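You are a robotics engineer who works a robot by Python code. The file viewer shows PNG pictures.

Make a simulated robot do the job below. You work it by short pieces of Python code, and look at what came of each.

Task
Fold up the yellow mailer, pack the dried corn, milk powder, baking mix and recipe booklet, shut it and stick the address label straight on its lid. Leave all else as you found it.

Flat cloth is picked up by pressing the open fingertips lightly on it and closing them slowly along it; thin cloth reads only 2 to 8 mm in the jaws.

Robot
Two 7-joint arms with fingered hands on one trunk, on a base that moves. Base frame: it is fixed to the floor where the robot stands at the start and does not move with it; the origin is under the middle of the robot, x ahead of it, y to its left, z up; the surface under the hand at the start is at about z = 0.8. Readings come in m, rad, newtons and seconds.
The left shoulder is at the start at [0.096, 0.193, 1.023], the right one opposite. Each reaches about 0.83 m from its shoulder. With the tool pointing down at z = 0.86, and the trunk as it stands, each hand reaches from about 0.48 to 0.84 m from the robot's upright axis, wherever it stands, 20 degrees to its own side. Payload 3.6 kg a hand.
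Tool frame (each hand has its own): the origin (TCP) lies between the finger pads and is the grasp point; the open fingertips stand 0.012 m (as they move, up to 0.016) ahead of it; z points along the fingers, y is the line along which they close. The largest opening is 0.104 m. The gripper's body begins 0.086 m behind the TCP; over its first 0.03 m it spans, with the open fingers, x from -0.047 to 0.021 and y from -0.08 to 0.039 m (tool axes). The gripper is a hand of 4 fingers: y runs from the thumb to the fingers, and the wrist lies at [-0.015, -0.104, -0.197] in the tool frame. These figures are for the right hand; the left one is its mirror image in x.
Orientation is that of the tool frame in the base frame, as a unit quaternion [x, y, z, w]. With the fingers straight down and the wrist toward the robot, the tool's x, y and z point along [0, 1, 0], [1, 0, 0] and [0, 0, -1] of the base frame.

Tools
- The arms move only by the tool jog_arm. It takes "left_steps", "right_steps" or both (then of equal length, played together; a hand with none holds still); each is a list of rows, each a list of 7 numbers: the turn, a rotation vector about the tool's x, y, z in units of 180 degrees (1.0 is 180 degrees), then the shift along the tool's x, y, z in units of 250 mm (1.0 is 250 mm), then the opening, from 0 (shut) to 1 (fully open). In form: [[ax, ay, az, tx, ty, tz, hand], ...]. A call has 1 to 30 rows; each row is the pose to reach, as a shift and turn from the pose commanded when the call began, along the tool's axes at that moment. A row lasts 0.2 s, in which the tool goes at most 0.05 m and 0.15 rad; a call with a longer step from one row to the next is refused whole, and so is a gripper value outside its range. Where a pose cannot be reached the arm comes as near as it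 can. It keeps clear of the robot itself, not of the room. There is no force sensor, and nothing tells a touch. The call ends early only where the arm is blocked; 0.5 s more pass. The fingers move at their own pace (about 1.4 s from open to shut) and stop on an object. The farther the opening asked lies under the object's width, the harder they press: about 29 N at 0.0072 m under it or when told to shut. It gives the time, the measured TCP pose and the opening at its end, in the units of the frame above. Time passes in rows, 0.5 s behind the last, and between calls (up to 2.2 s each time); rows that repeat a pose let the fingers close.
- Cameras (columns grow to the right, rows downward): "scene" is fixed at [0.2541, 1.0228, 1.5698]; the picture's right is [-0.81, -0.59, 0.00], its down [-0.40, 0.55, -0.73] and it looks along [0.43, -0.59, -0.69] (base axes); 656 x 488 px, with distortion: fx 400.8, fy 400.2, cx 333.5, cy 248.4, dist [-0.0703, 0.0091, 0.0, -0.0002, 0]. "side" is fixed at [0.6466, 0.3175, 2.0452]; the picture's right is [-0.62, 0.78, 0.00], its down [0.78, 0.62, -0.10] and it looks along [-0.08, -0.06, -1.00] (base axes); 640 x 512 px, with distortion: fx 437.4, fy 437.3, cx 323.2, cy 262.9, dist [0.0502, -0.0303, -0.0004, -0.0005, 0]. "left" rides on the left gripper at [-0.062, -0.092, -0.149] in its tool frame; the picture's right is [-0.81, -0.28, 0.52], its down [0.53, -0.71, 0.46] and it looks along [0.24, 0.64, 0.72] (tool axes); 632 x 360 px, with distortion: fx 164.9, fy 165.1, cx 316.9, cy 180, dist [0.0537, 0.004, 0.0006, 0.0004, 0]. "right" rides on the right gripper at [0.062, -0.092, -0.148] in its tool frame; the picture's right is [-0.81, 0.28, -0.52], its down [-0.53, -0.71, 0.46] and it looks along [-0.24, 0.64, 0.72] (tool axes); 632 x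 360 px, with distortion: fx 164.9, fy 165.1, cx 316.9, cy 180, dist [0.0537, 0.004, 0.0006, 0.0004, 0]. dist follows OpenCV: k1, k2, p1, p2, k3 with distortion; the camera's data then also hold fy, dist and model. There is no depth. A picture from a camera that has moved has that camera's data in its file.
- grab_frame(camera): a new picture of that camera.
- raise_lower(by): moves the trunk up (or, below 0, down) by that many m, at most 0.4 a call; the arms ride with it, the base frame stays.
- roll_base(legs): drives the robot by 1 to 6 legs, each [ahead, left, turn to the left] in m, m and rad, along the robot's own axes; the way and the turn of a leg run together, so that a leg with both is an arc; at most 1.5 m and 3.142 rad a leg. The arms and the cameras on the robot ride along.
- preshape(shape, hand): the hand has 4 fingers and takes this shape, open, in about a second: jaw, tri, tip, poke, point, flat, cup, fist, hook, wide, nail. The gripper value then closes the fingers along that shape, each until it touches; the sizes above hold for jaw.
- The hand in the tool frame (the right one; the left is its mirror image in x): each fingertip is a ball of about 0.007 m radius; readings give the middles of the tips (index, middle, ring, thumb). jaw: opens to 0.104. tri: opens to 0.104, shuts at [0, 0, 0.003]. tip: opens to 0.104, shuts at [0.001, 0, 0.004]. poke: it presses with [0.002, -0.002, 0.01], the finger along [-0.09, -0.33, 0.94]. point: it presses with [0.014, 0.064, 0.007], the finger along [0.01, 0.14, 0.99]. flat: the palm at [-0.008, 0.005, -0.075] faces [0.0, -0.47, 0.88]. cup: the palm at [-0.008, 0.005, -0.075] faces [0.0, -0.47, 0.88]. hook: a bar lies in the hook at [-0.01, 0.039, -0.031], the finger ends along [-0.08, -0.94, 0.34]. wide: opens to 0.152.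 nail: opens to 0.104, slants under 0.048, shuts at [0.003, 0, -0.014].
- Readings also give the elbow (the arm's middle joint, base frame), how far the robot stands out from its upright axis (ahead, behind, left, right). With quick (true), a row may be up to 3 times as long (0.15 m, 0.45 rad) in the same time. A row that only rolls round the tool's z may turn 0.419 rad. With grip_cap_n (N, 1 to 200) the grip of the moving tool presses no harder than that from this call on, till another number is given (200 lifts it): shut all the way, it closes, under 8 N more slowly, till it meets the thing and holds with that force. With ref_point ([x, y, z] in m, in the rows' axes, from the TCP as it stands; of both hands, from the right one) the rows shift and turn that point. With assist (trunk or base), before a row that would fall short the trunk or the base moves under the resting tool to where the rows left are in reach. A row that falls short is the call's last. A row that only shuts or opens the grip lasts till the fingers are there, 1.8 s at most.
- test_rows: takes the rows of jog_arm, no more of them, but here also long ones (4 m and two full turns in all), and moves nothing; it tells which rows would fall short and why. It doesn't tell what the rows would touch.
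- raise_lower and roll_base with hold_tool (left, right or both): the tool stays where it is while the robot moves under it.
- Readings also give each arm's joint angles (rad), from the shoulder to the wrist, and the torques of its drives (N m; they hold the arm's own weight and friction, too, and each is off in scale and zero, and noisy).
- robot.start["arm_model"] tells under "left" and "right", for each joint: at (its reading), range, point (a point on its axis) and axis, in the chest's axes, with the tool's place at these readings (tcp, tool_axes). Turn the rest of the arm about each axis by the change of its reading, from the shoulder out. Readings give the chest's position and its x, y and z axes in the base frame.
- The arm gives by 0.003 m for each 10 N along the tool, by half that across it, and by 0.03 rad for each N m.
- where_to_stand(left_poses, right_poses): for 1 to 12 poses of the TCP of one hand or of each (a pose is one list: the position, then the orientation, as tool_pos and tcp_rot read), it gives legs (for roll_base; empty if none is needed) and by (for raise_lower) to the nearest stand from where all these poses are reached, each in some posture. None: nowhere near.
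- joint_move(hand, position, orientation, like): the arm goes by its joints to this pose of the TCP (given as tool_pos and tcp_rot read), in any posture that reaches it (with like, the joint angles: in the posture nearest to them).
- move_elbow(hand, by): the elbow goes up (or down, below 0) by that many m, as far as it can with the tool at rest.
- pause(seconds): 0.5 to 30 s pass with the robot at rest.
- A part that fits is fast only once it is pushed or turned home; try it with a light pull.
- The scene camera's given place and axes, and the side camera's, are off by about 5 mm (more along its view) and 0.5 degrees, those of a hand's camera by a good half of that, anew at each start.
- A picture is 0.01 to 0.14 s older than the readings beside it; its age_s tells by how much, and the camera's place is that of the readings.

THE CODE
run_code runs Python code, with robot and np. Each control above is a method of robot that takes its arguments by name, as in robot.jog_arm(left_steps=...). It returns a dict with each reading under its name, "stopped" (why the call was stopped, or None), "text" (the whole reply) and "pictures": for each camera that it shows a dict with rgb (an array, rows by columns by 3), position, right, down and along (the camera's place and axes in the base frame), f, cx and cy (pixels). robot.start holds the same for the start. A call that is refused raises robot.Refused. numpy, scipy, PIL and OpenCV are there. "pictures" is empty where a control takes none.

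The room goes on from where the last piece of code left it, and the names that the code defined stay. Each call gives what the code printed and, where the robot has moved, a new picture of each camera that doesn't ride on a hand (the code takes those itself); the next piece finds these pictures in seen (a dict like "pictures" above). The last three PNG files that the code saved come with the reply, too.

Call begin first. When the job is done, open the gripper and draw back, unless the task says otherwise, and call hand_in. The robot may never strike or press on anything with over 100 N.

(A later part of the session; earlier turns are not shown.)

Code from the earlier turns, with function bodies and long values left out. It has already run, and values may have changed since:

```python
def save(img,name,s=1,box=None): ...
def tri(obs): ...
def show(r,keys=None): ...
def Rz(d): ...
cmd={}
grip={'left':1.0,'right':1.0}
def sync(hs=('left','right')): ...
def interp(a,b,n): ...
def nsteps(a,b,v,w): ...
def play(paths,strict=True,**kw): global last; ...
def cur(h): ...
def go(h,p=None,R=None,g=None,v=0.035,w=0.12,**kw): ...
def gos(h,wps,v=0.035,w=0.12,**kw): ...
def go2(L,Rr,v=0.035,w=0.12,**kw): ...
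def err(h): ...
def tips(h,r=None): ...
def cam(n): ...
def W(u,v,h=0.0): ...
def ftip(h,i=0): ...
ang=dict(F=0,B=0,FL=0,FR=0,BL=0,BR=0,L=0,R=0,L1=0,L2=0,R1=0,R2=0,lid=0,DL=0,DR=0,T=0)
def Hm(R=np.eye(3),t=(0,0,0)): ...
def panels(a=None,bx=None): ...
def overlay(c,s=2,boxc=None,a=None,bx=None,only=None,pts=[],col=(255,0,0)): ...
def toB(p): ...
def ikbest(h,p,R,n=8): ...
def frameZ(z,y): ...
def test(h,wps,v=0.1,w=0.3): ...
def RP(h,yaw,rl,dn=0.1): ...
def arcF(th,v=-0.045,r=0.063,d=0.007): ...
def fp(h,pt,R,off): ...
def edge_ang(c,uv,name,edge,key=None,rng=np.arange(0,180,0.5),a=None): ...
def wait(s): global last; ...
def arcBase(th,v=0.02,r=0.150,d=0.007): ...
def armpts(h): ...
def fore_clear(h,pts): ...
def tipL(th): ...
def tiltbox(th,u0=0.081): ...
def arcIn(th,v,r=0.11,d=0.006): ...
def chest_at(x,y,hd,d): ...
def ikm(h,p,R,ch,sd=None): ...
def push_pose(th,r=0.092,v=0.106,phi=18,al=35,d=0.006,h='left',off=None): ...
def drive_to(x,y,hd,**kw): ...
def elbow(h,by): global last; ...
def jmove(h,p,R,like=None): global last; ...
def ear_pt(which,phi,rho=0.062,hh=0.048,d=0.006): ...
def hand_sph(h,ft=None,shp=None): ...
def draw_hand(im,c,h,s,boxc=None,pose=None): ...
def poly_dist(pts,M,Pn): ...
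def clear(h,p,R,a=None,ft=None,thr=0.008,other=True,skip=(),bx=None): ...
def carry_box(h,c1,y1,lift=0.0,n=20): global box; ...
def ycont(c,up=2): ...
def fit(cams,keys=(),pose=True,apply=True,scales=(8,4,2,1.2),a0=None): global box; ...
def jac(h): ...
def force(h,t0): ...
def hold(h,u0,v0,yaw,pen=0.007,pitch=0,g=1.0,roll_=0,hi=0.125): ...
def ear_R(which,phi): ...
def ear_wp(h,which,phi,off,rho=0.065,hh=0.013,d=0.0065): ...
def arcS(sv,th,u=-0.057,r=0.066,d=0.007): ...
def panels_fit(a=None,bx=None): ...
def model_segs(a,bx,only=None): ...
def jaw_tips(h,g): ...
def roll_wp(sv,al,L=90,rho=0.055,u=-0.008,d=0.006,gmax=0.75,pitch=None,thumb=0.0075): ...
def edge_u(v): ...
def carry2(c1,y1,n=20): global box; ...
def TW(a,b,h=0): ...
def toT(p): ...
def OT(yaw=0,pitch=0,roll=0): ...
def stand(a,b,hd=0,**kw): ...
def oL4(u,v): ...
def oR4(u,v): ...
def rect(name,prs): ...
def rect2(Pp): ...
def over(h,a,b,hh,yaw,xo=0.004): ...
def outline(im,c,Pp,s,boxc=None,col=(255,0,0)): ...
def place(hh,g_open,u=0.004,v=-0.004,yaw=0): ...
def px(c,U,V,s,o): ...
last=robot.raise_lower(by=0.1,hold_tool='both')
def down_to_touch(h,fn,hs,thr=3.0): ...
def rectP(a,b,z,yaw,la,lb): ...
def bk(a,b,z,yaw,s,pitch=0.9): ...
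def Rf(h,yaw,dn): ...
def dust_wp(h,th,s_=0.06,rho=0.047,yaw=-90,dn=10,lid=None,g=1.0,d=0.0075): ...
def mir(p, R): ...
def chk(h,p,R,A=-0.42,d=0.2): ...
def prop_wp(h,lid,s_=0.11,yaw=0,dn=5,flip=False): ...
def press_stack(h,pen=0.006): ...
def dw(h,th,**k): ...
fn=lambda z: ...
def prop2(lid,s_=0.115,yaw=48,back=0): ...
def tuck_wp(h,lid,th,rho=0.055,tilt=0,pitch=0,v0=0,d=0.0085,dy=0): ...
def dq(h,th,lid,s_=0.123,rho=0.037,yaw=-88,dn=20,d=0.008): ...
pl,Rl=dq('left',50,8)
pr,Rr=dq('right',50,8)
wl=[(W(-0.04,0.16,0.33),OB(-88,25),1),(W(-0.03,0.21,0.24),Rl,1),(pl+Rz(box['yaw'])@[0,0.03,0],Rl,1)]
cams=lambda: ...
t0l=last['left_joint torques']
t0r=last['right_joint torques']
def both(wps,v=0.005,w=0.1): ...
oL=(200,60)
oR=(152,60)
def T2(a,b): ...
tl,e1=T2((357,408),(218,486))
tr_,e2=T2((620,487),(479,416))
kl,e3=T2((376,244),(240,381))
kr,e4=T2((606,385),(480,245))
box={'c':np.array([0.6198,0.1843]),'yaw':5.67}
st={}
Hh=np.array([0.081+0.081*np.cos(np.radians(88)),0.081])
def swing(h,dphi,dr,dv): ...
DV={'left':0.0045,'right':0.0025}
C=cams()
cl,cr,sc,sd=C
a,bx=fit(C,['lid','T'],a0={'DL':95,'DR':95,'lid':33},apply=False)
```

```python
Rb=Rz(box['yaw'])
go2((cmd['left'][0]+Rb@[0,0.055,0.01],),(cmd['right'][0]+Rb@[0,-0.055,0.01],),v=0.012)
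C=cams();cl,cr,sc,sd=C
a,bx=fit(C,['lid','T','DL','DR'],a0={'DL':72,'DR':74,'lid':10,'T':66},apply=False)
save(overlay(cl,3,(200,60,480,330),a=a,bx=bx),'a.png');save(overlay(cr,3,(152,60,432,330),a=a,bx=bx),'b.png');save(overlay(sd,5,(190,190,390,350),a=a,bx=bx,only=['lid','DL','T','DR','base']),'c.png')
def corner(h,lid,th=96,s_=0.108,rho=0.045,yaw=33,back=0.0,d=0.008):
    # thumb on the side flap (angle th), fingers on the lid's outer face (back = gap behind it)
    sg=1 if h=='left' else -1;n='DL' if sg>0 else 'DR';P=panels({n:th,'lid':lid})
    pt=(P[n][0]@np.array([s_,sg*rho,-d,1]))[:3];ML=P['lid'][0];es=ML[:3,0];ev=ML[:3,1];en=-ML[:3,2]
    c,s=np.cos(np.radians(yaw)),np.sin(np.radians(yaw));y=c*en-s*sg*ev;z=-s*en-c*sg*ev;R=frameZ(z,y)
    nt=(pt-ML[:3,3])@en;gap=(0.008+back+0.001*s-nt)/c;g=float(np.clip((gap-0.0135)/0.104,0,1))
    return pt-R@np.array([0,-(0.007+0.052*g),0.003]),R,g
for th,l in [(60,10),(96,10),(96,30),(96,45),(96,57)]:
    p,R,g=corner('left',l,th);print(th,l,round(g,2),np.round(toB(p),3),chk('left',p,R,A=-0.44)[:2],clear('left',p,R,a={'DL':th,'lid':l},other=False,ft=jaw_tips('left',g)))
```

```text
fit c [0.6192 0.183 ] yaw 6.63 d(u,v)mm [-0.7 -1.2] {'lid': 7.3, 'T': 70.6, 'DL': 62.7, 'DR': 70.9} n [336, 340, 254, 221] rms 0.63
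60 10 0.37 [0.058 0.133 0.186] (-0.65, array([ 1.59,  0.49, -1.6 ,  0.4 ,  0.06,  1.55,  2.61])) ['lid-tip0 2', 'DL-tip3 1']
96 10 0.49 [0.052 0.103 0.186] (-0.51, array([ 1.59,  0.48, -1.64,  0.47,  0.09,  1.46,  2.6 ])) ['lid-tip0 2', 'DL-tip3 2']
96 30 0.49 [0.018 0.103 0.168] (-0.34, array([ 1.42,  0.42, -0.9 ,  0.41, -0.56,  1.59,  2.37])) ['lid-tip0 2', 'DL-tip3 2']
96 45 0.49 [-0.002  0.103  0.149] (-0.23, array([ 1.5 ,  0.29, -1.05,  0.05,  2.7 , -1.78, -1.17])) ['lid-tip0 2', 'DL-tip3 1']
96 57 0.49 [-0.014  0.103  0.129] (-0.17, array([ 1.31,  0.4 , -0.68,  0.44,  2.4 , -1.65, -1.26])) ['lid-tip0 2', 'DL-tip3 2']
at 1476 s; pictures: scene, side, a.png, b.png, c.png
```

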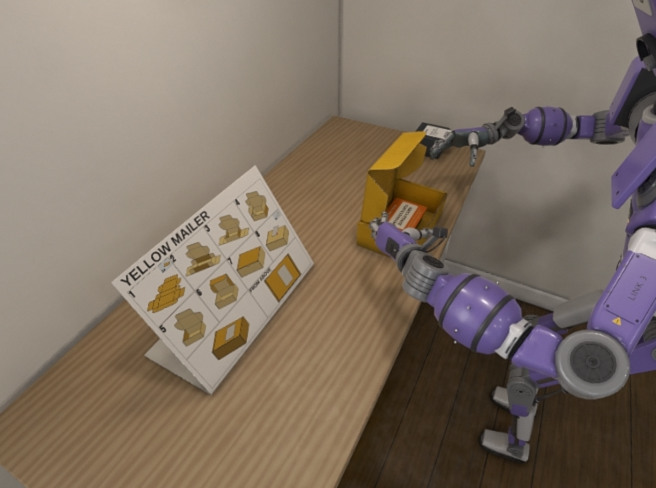

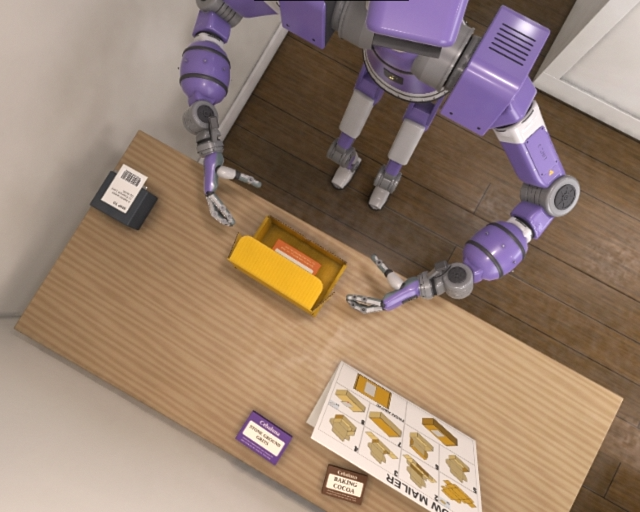

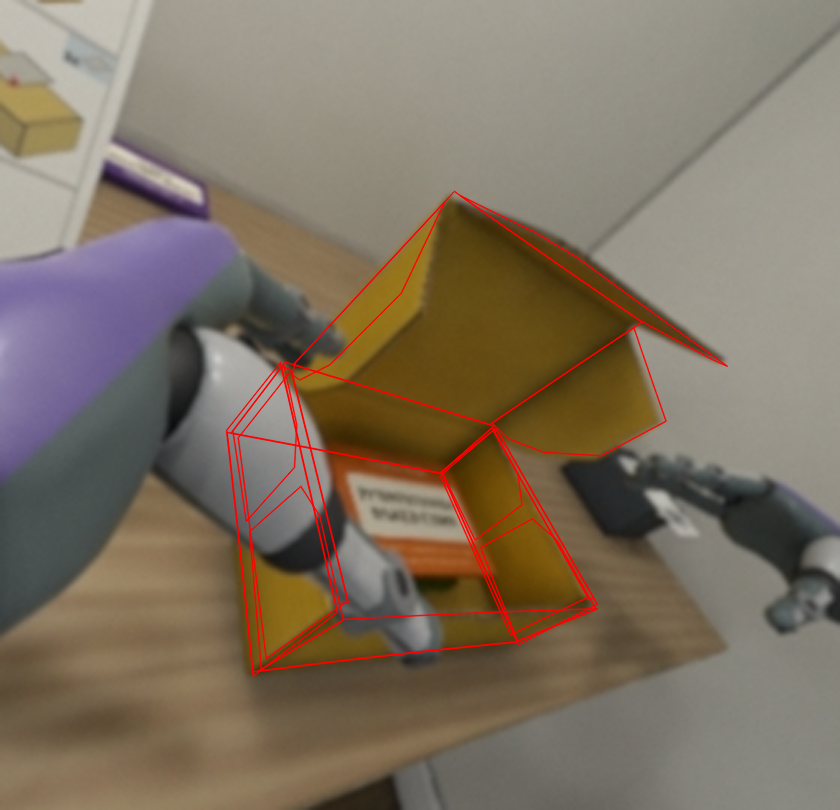

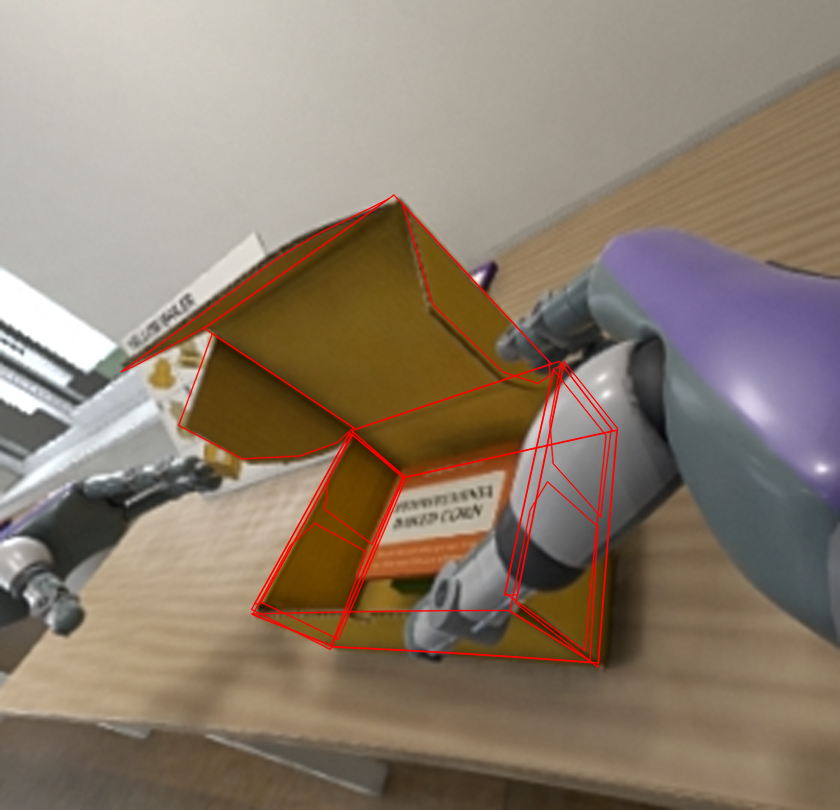

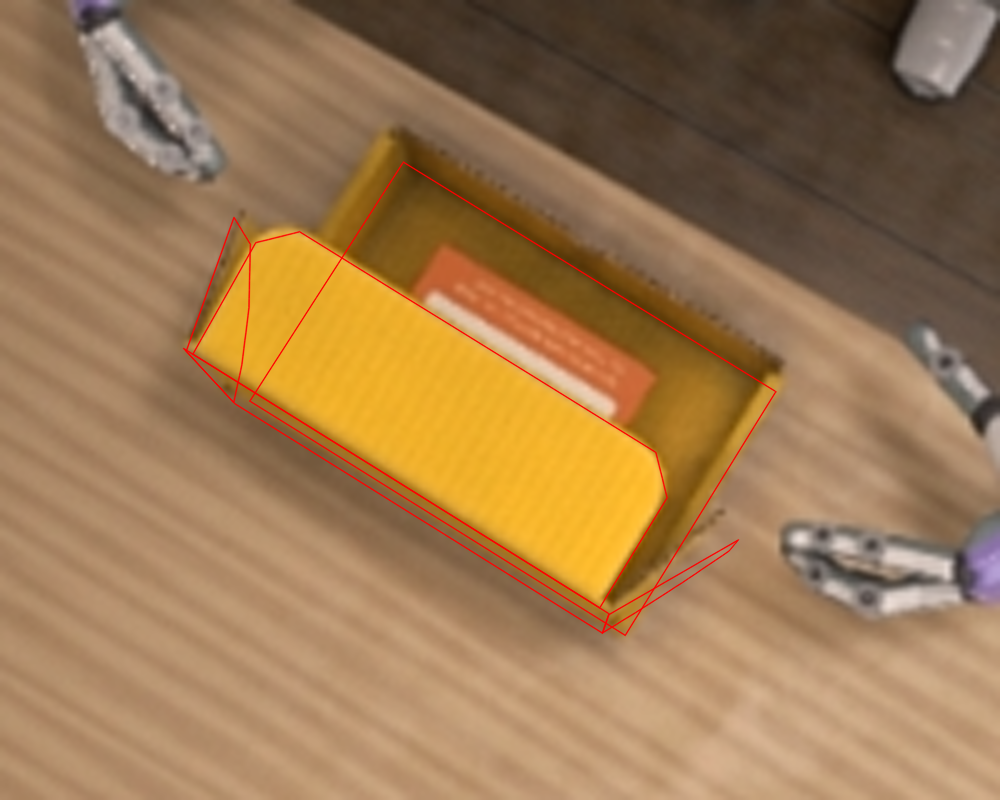

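```python
box={'c':np.array([0.6194,0.1838]),'yaw':6.2};ang.update(lid=8,DL=74,DR=73,T=68)
def chk2(h,p,R,D,d=0.2,v=0):
    s=W(-D,v,0);ch=chest_at(s[0],s[1],box['yaw'],d)
    return ikm('left',*(mir(p,R) if h=='right' else (p,R)),ch)
for D in (0.48,0.45,0.42):
    for d in (0.2,0.14):
        print(D,d,[chk2('left',*corner('left',l,th,yaw=30,back=bk_)[:2],D,d)[0] for th,l,bk_ in [(55,8,0.012),(96,10,0),(96,30,0),(96,57,0)]])
print(chk2('left',*corner('left',8,55,yaw=30,back=0.012)[:2],0.45),chk2('left',*corner('left',57,96,yaw=30)[:2],0.45))
print(toT(W(-0.45,0,0)))
```

```text
0.48 0.2 [0.46, 0.54, 0.82, 0.79]
0.48 0.14 [0.53, 0.62, 0.78, 0.93]
0.45 0.2 [0.5, 0.59, 0.9, 0.86]
0.45 0.14 [0.58, 0.67, 0.8, 0.92]
0.42 0.2 [0.56, 0.65, 0.94, 0.91]
0.42 0.14 [0.64, 0.72, 0.83, 0.8]
(0.5, array([ 1.55,  0.77, -1.69,  0.98,  0.16,  1.26,  2.5 ]), array([-0.17,  0.39,  0.31])) (0.86, array([ 1.18,  0.89, -1.32,  1.32, -0.04,  1.15,  1.62]), array([-0.24,  0.42,  0.27]))
[-0.31457113  0.07815533  0.0015    ]
at 1476 s; pictures: none, as the robot has not moved
```

```python
Rb=Rz(box['yaw'])
go2((W(-0.07,0.21,0.19),),(W(-0.07,-0.21,0.19),),v=0.02)
s=W(-0.47,0,0);drive_to(s[0],s[1],box['yaw']);sync(['left','right']);show(last)
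pre={}
for h,sg in (('left',1),('right',-1)):
    p,R,g=corner(h,8,55,yaw=30,back=0.014);pre[h]=(p+Rb@[0.005,sg*0.05,0],R,g)
    print(np.round(toB(cmd[h][0]),3),np.round(toB(pre[h][0]),3),g)
    test(h,[pre[h],(p,R,g)]+[corner(h,l,96,yaw=30) for l in (10,30,57)])
```

```text
base [0.1557, 0.1298, 0.109] None
left [0.6227 0.401  0.9943] [ 0.549  0.608 -0.385  0.426] w 0.103 q [ 0.55  1.07 -0.27  1.74  2.21 -0.68  0.12] elb [0.21 0.6  1.07]
right [ 0.6529 -0.018   0.9957] [ 0.569  0.588  0.4   -0.413] w 0.0957 q [ 0.36  1.04 -0.12  1.92  1.99 -0.54  0.33] elb [ 0.29 -0.32  1.06]
chest [0.1965, 0.1343, 1.2282] 23.3 trav [-0.449, 0.087] base [0.1557, 0.1298, 0.109] stop None
[0.027 0.216 0.189] [0.074 0.184 0.188] 0.478333449515932
9 every row is in reach
left fingertips at the last pose, as now bent (base frame): [[0.619, 0.258, 0.976], [0.635, 0.258, 0.969], [0.649, 0.263, 0.961], [0.561, 0.313, 0.892]]
[ 0.012 -0.204  0.19 ] [ 0.074 -0.184  0.188] 0.47833344951593065
9 every row is in reach
right fingertips at the last pose, as now bent (base frame): [[0.635, 0.112, 0.976], [0.65, 0.116, 0.969], [0.665, 0.114, 0.962], [0.59, 0.047, 0.893]]
at 1481 s; pictures: scene, side
```

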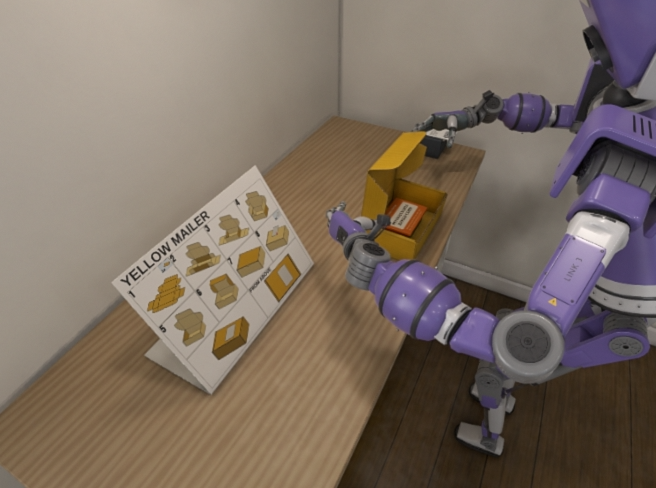

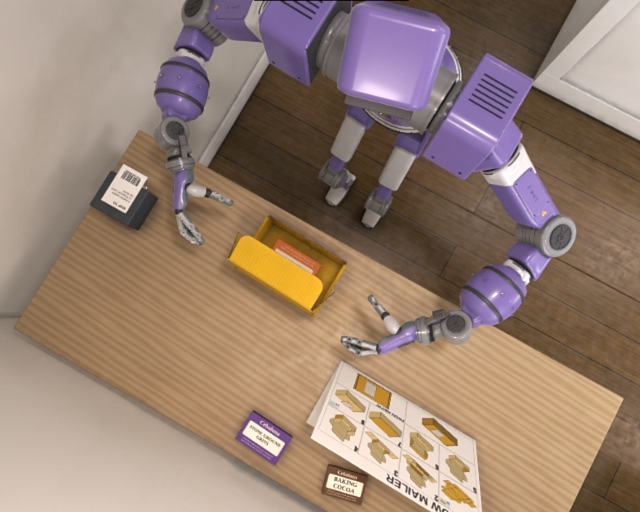

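```python
HS=('left','right')
both([pre],v=0.02)
both([{h:corner(h,8,55,yaw=30,back=0.014) for h in HS}],v=0.01);both([{h:corner(h,8,55,yaw=30,back=0.014) for h in HS}],v=0.01)
show(last)
for h in HS: print(h,err(h),last[h+'_fingertips'],np.round(toB(tips(h)),4).tolist())
t0l=last['left_joint torques'];t0r=last['right_joint torques']
C=cams();cl,cr,sc,sd=C
a,bx=fit(C,['lid'],apply=False)
save(overlay(cl,3,(200,60,480,330)),'a.png');save(overlay(cr,3,(152,60,432,330)),'b.png');save(overlay(sd,5,(190,190,390,350),only=['lid','DL','T','DR','base']),'c.png')
```

```text
left [0.6752 0.3246 0.9933] [ 0.625  0.369 -0.558  0.404] w 0.049 q [ 1.13  0.52 -0.46  0.88  2.27 -1.47 -0.2 ] elb [0.38 0.49 1.03]
right [0.7036 0.0593 0.9939] [ 0.301  0.662  0.337 -0.598] w 0.0497 q [ 1.1   0.48 -0.37  0.9   2.19 -1.48 -0.16] elb [ 0.45 -0.17  1.02]
chest [0.1963, 0.1344, 1.2274] 23.4 trav [-0.449, 0.087] base [0.156, 0.1299, 0.109] stop None
left (array([ 1.3,  0.1, -0. ]), array([-0.1, -0.1,  0.1])) [[-0.0056, 0.0315, 0.0035], [0.0109, 0.0316, 0.004], [0.0266, 0.0333, -0.0001], [-0.0001, -0.0337, 0.003]] [[0.0955, 0.1152, 0.1963], [0.0971, 0.1147, 0.1799], [0.1023, 0.1174, 0.1647], [0.0401, 0.1481, 0.1848]]
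right (array([0.7, 1.2, 0.6]), array([-0.4,  0. ,  0.1])) [[0.006, 0.0325, 0.0041], [-0.0104, 0.0314, 0.004], [-0.0265, 0.0334, -0.0003], [-0.0004, -0.0329, 0.0035]] [[0.0956, -0.113, 0.1971], [0.0964, -0.1137, 0.1807], [0.1019, -0.1165, 0.1651], [0.0402, -0.1463, 0.1852]]
fit c [0.6225 0.1798] yaw 5.74 d(u,v)mm [ 2.6 -4.3] {'lid': 8.6} n [320, 452, 292, 221] rms 0.68
at 1487 s; pictures: scene, side, a.png, b.png, c.png
```

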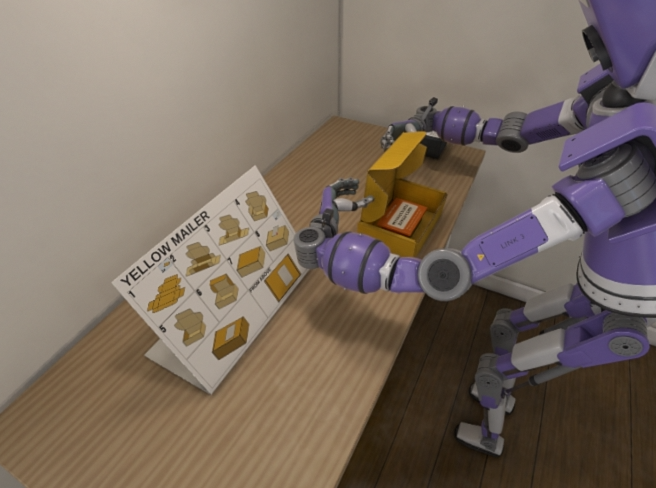

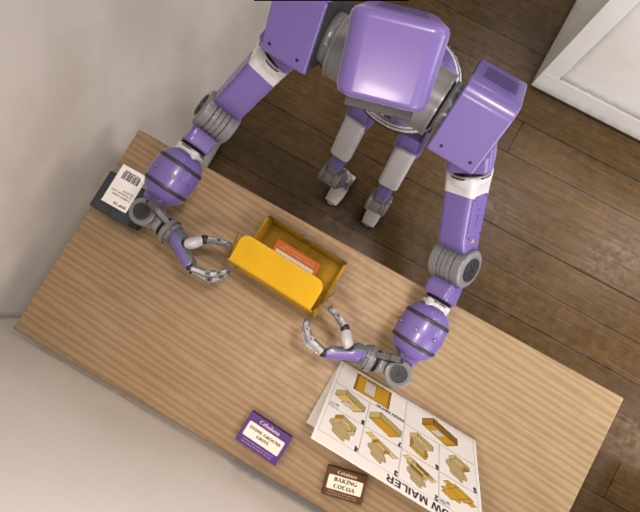

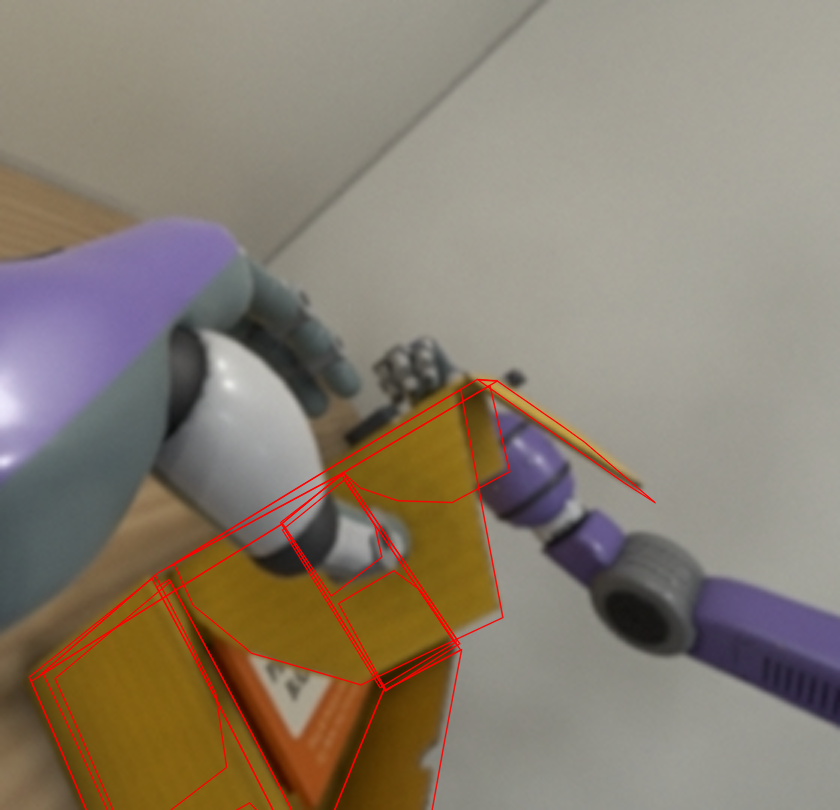

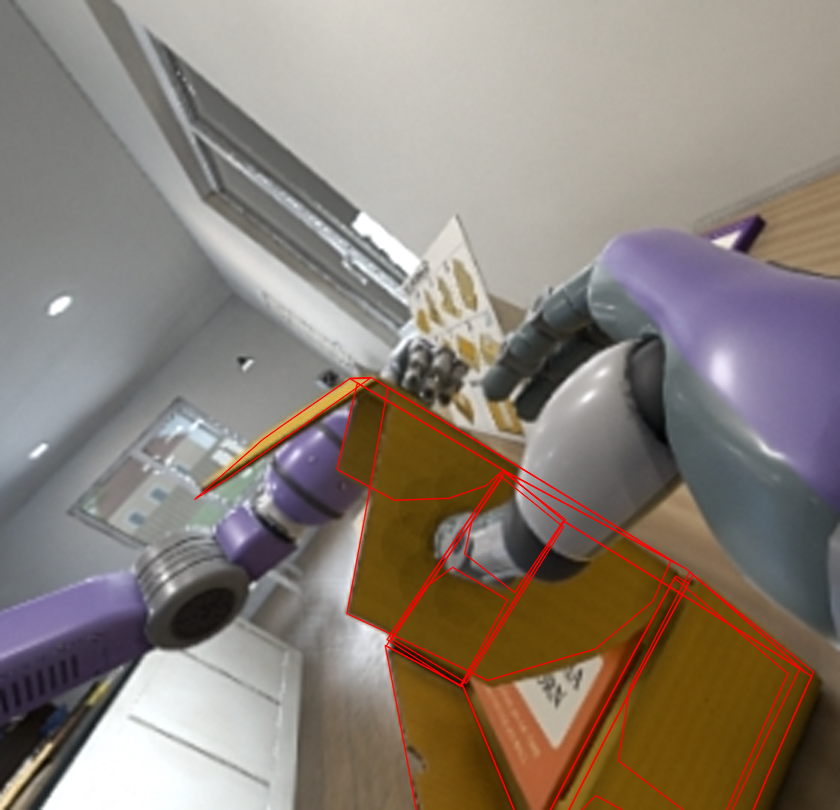

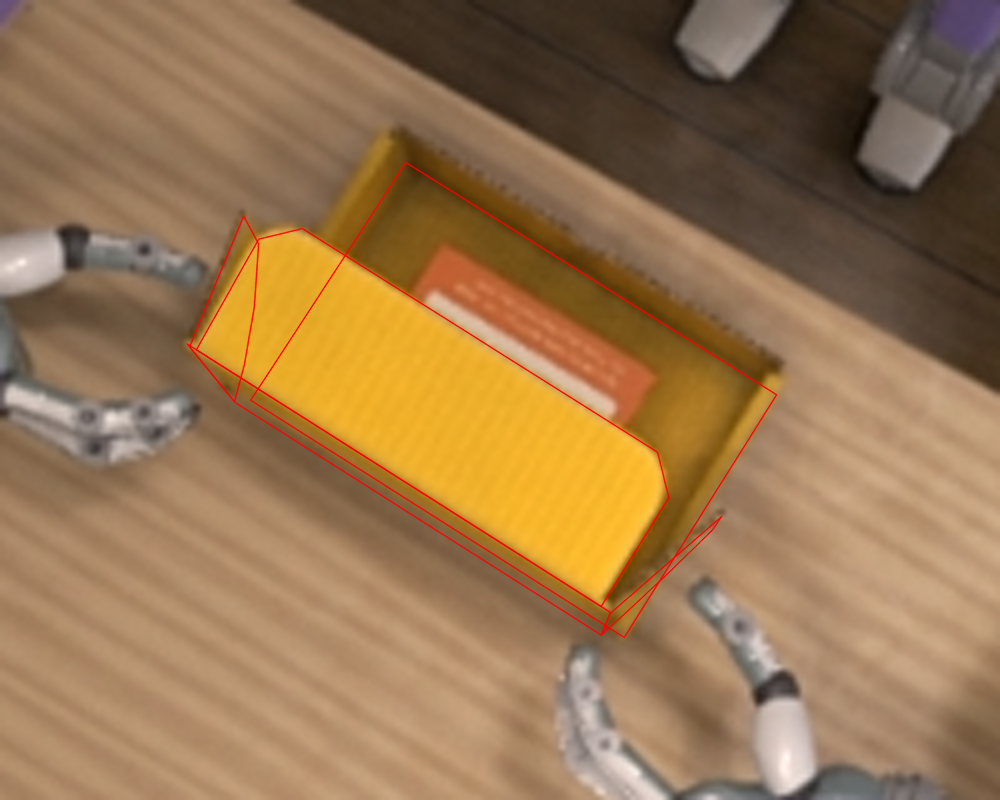

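```python
G0=grip['left']
def cw(h,lid,th,s_):
    sg=1 if h=='left' else -1;p,R,g=corner(h,lid,th,s_=s_,yaw=30)
    return p+R@np.array([0,0.052*(G0-g),0]),R,G0
both([{h:cw(h,l,th,s_) for h in HS} for l,th,s_ in ((8,80,0.108),(8,100,0.108))],v=0.005)
for h in HS: print(h,np.round(toB(tips(h)),4).tolist())
C=cams();cl,cr,sc,sd=C
save(overlay(sd,5,(190,190,390,350),a={'DL':96,'DR':96},only=['lid','DL','T','DR','base']),'a.png')
both([{h:cw(h,l,th,s_) for h in HS} for l,th,s_ in ((14,100,0.106),(20,100,0.103),(28,100,0.100))],v=0.004)
print(err('left'),force('left',t0l),err('right'),force('right',t0r))
for h in HS: print(h,np.round(toB(tips(h)),4).tolist())
C=cams();cl,cr,sc,sd=C
a,bx=fit(C,['lid'],a0={'lid':25,'DL':95,'DR':95},apply=False)
save(np.hstack([overlay(cl,3,(200,100,420,360),a=a,bx=bx),overlay(cr,3,(212,100,432,360),a=a,bx=bx)]),'b.png');save(sc['rgb'],'c.png',6,(340,120,470,280))
```

```text
left [[0.0825, 0.0838, 0.1969], [0.0841, 0.0833, 0.1805], [0.0893, 0.086, 0.1653], [0.0275, 0.1169, 0.1843]]
right [[0.0834, -0.0811, 0.1964], [0.0843, -0.0818, 0.18], [0.0899, -0.0846, 0.1645], [0.0281, -0.1144, 0.1842]]
(array([ 0.9, -0.1,  1.8]), array([-0.2,  0.2, -0.2])) [-2.4 -0.4 -1.3] (array([ 2.8, -0.8,  0.7]), array([-0.3, -0.1, -0. ])) [-2.6  2.4 -3. ]
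left [[0.0464, 0.082, 0.1826], [0.0534, 0.0821, 0.1667], [0.0634, 0.0848, 0.1541], [-0.0004, 0.1157, 0.1519]]
right [[0.0486, -0.0829, 0.181], [0.055, -0.0836, 0.1659], [0.0655, -0.0864, 0.1532], [0.0021, -0.1169, 0.1511]]
fit c [0.6222 0.1827] yaw 6.74 d(u,v)mm [ 2.7 -1.4] {'lid': 25.6} n [427, 468, 257, 177] rms 0.71
at 1491 s; pictures: scene, side, a.png, b.png, c.png
```

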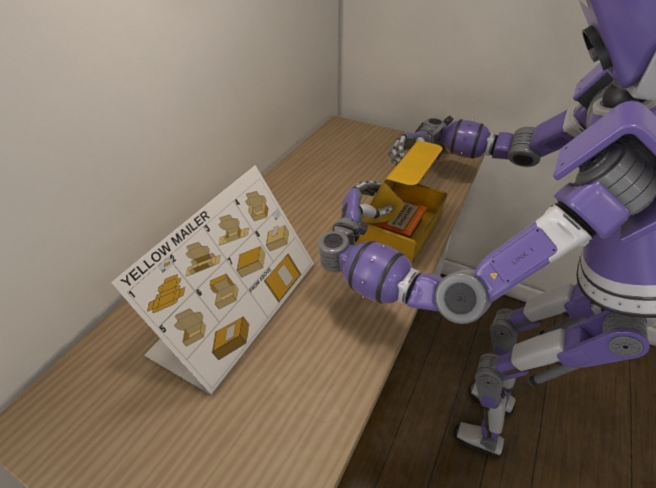

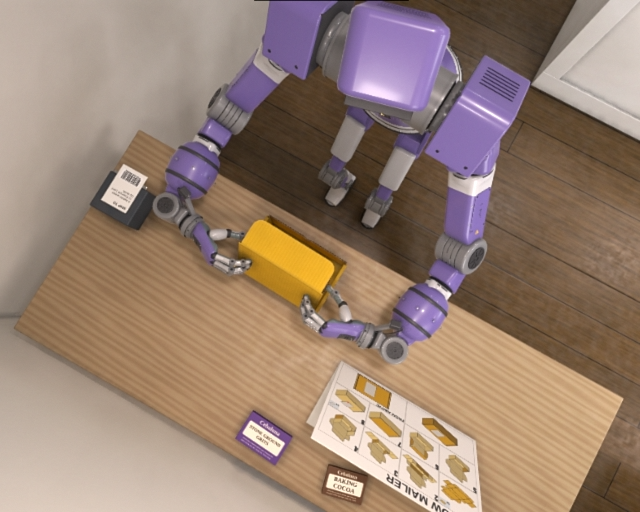

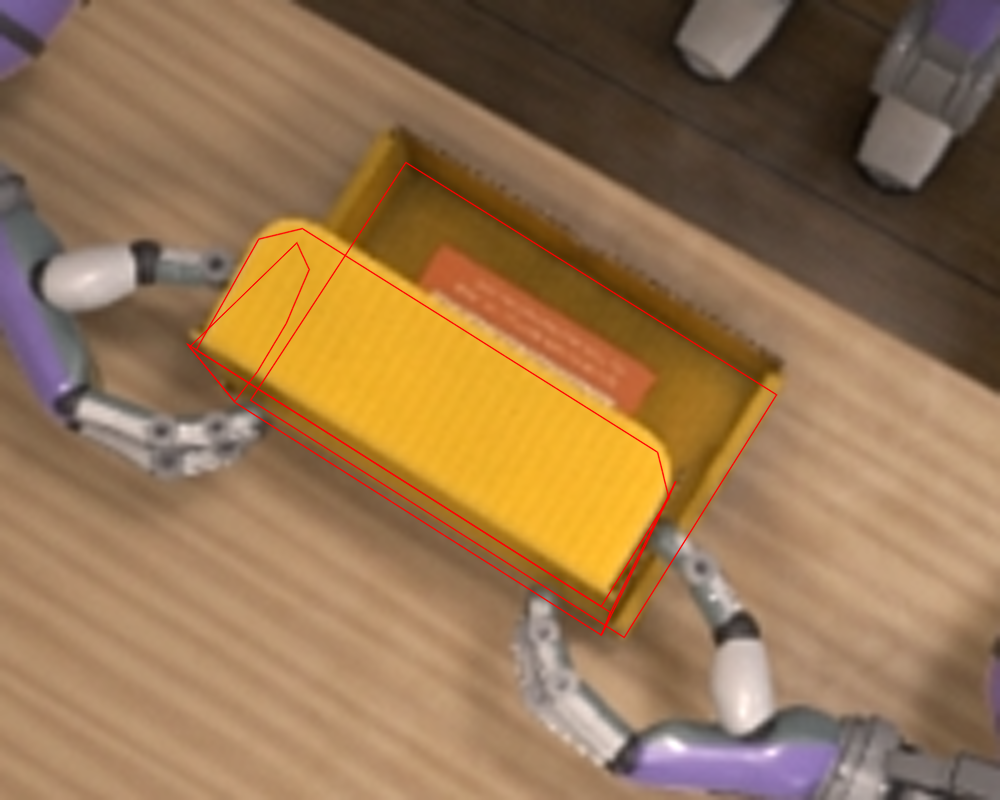

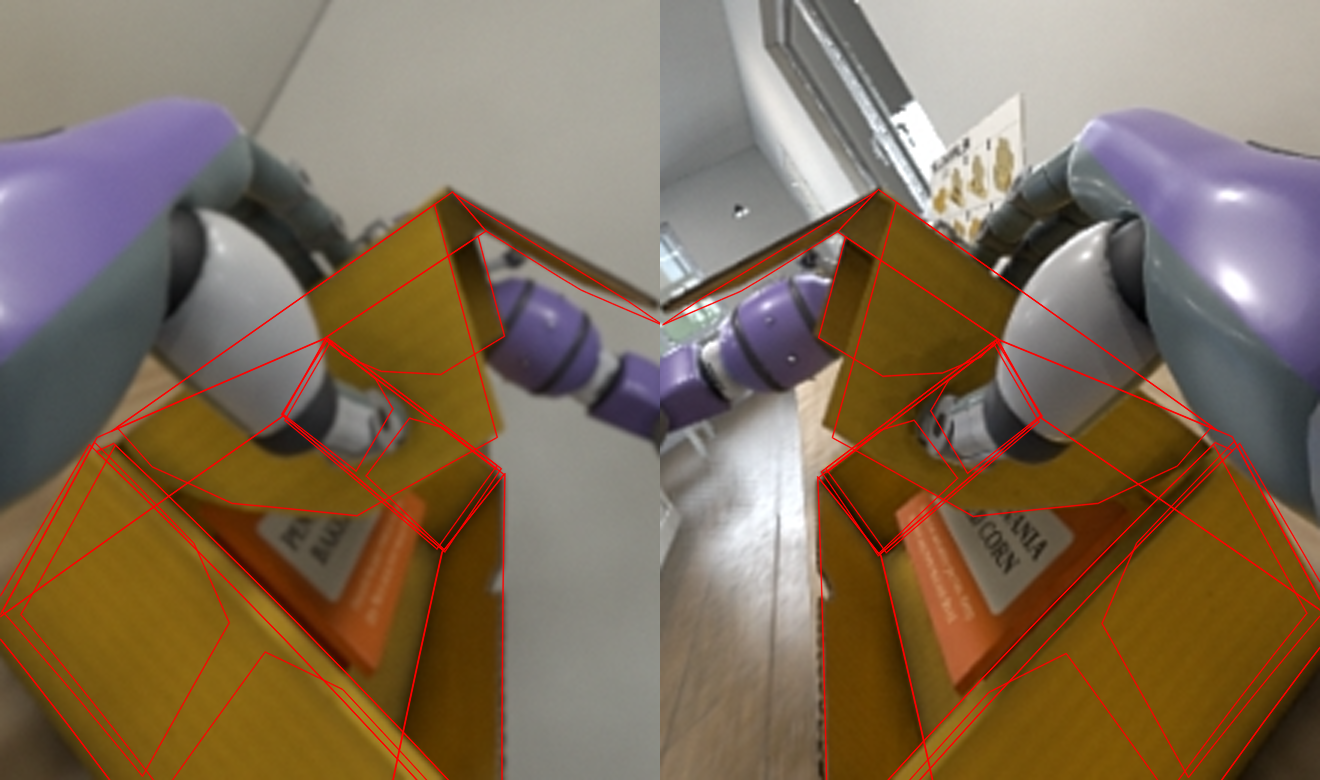

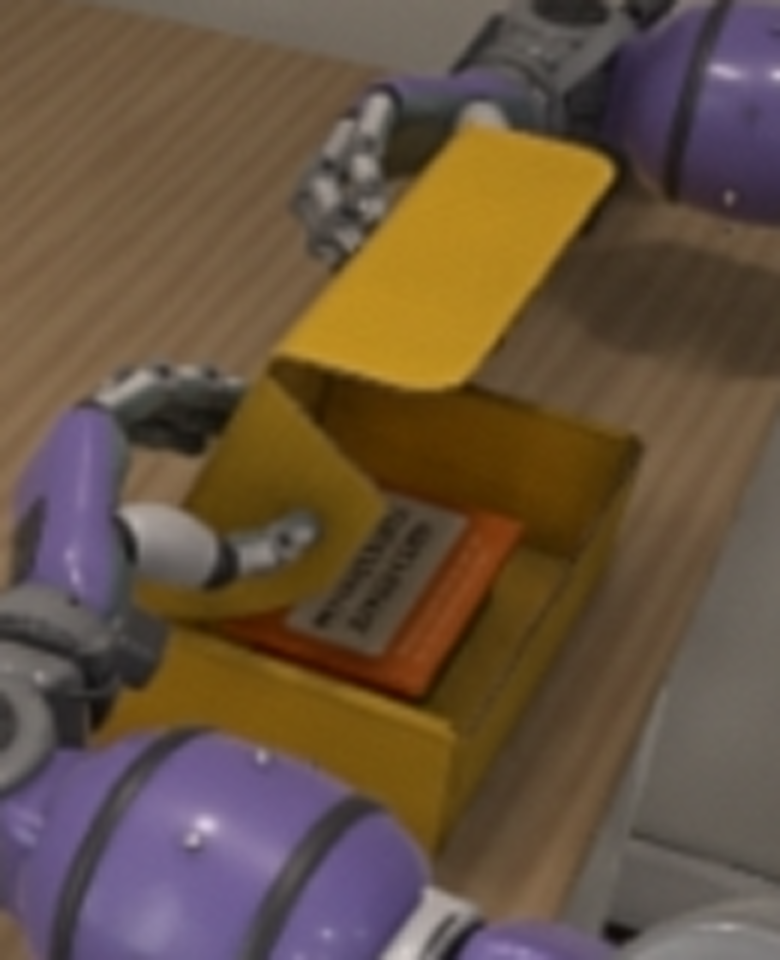

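```python
print(clear('left',*cw('left',59,96,0.10)[:2],a={'lid':57,'DL':93,'DR':93},other=False))
both([{h:cw(h,l,th,s_) for h in HS} for l,th,s_ in ((36,99,0.100),(44,98,0.100),(52,97,0.100),(59,96,0.101))],v=0.005)
print(err('left'),force('left',t0l),err('right'),force('right',t0r))
C=cams();cl,cr,sc,sd=C
a,bx=fit(C,['lid','T'],a0={'lid':56,'DL':93,'DR':93},apply=False)
save(np.hstack([overlay(cl,3,(200,100,440,360),a=a,bx=bx),overlay(cr,3,(192,100,432,360),a=a,bx=bx)]),'b.png');save(sc['rgb'],'c.png',6,(340,120,470,280))
```

```text
['lid-tip0 -0', 'DL-tip3 0']
(array([-0.7, -0.2,  1.8]), array([-0.1,  0.3,  0.2])) [-4.1 -0.4 -2.3] (array([ 0.3,  1.1, -0. ]), array([-0. ,  0.1, -0.1])) [-5.5  0.5 -5. ]
fit c [0.6189 0.1813] yaw 6.05 d(u,v)mm [-0.7 -2.4] {'lid': 56.3, 'T': 64.3} n [439, 557, 198, 195] rms 0.72
at 1494 s; pictures: scene, side, b.png, c.png
```

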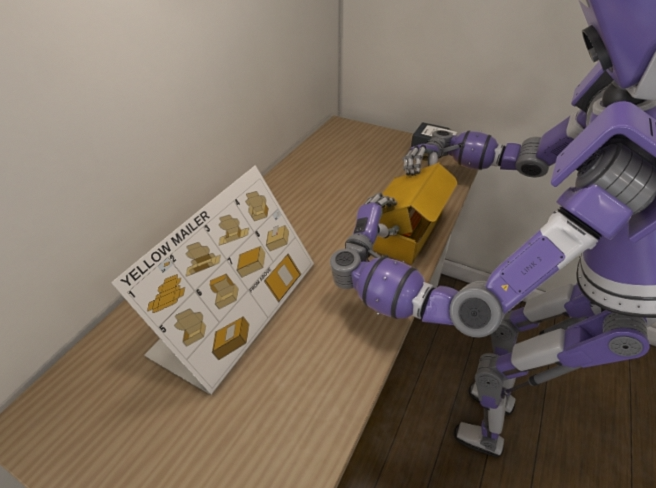

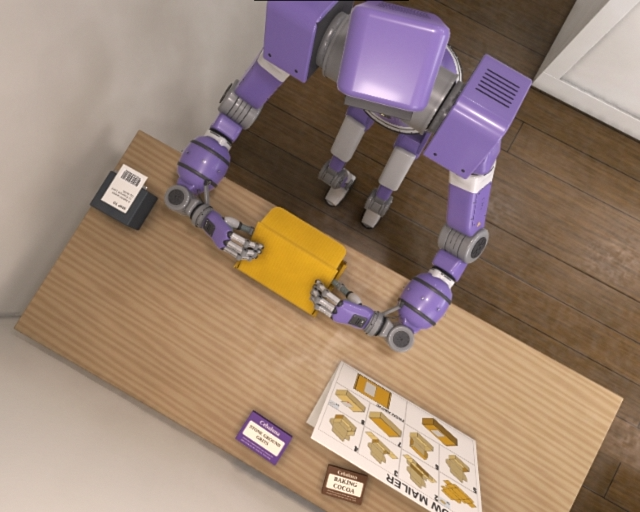

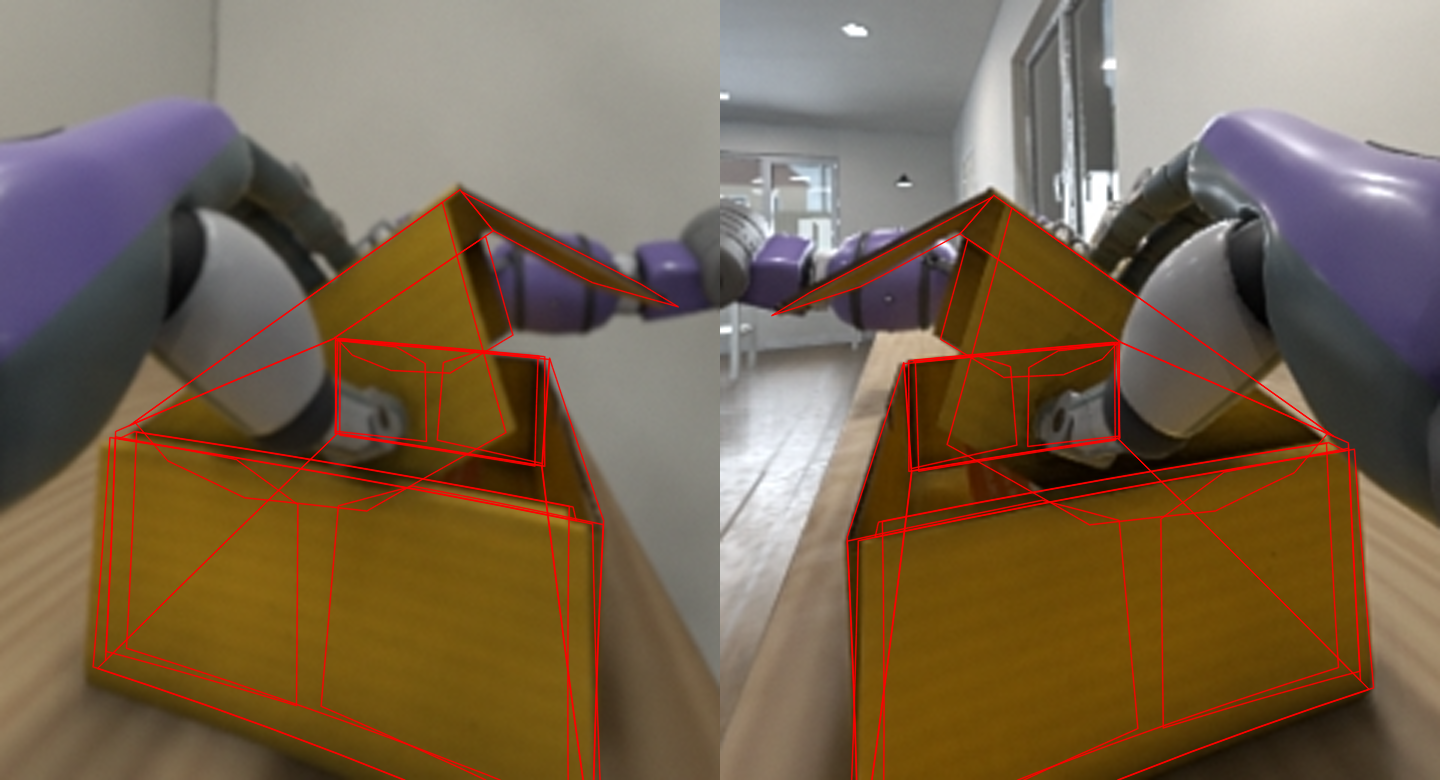

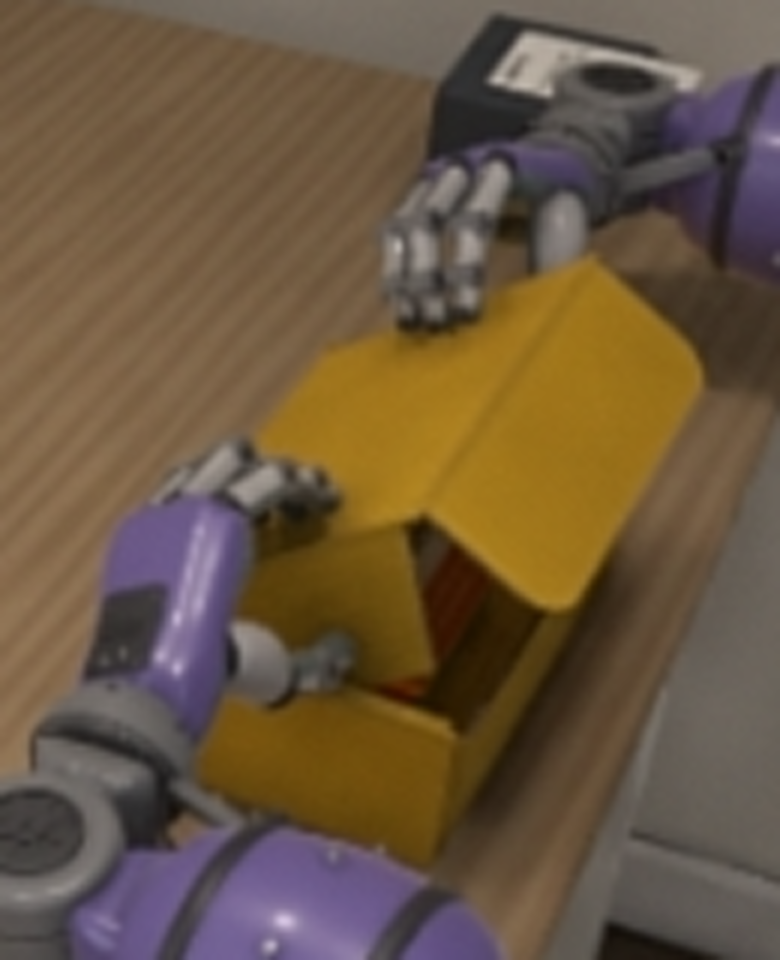

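```python
Rb=Rz(box['yaw'])
go2((cmd['left'][0]+Rb@[0,0.014,0],),(cmd['right'][0]+Rb@[0,-0.014,0],),v=0.005);wait(8)
go2((cmd['left'][0]+Rb@[0.005,0.02,0.012],),(cmd['right'][0]+Rb@[0.005,-0.02,0.012],),v=0.004)
go2((cmd['left'][0]+Rb@[0,0.05,0.03],),(cmd['right'][0]+Rb@[0,-0.05,0.03],),v=0.012)
wait(2)
C=cams();cl,cr,sc,sd=C
a,bx=fit(C,['lid','T'],a0={'lid':48,'DL':90,'DR':90,'T':65},apply=False)
save(np.hstack([overlay(cl,3,(200,100,440,360),a=a,bx=bx),overlay(cr,3,(192,100,432,360),a=a,bx=bx)]),'b.png');save(overlay(sc,6,(340,120,470,280),a=a,bx=bx,only=['lid','T','DL','L']),'c.png')
```

```text
fit c [0.618  0.1819] yaw 6.42 d(u,v)mm [-1.6 -1.7] {'lid': 50.5, 'T': 62.5} n [401, 425, 236, 191] rms 0.67
at 1509 s; pictures: scene, side, b.png, c.png
```

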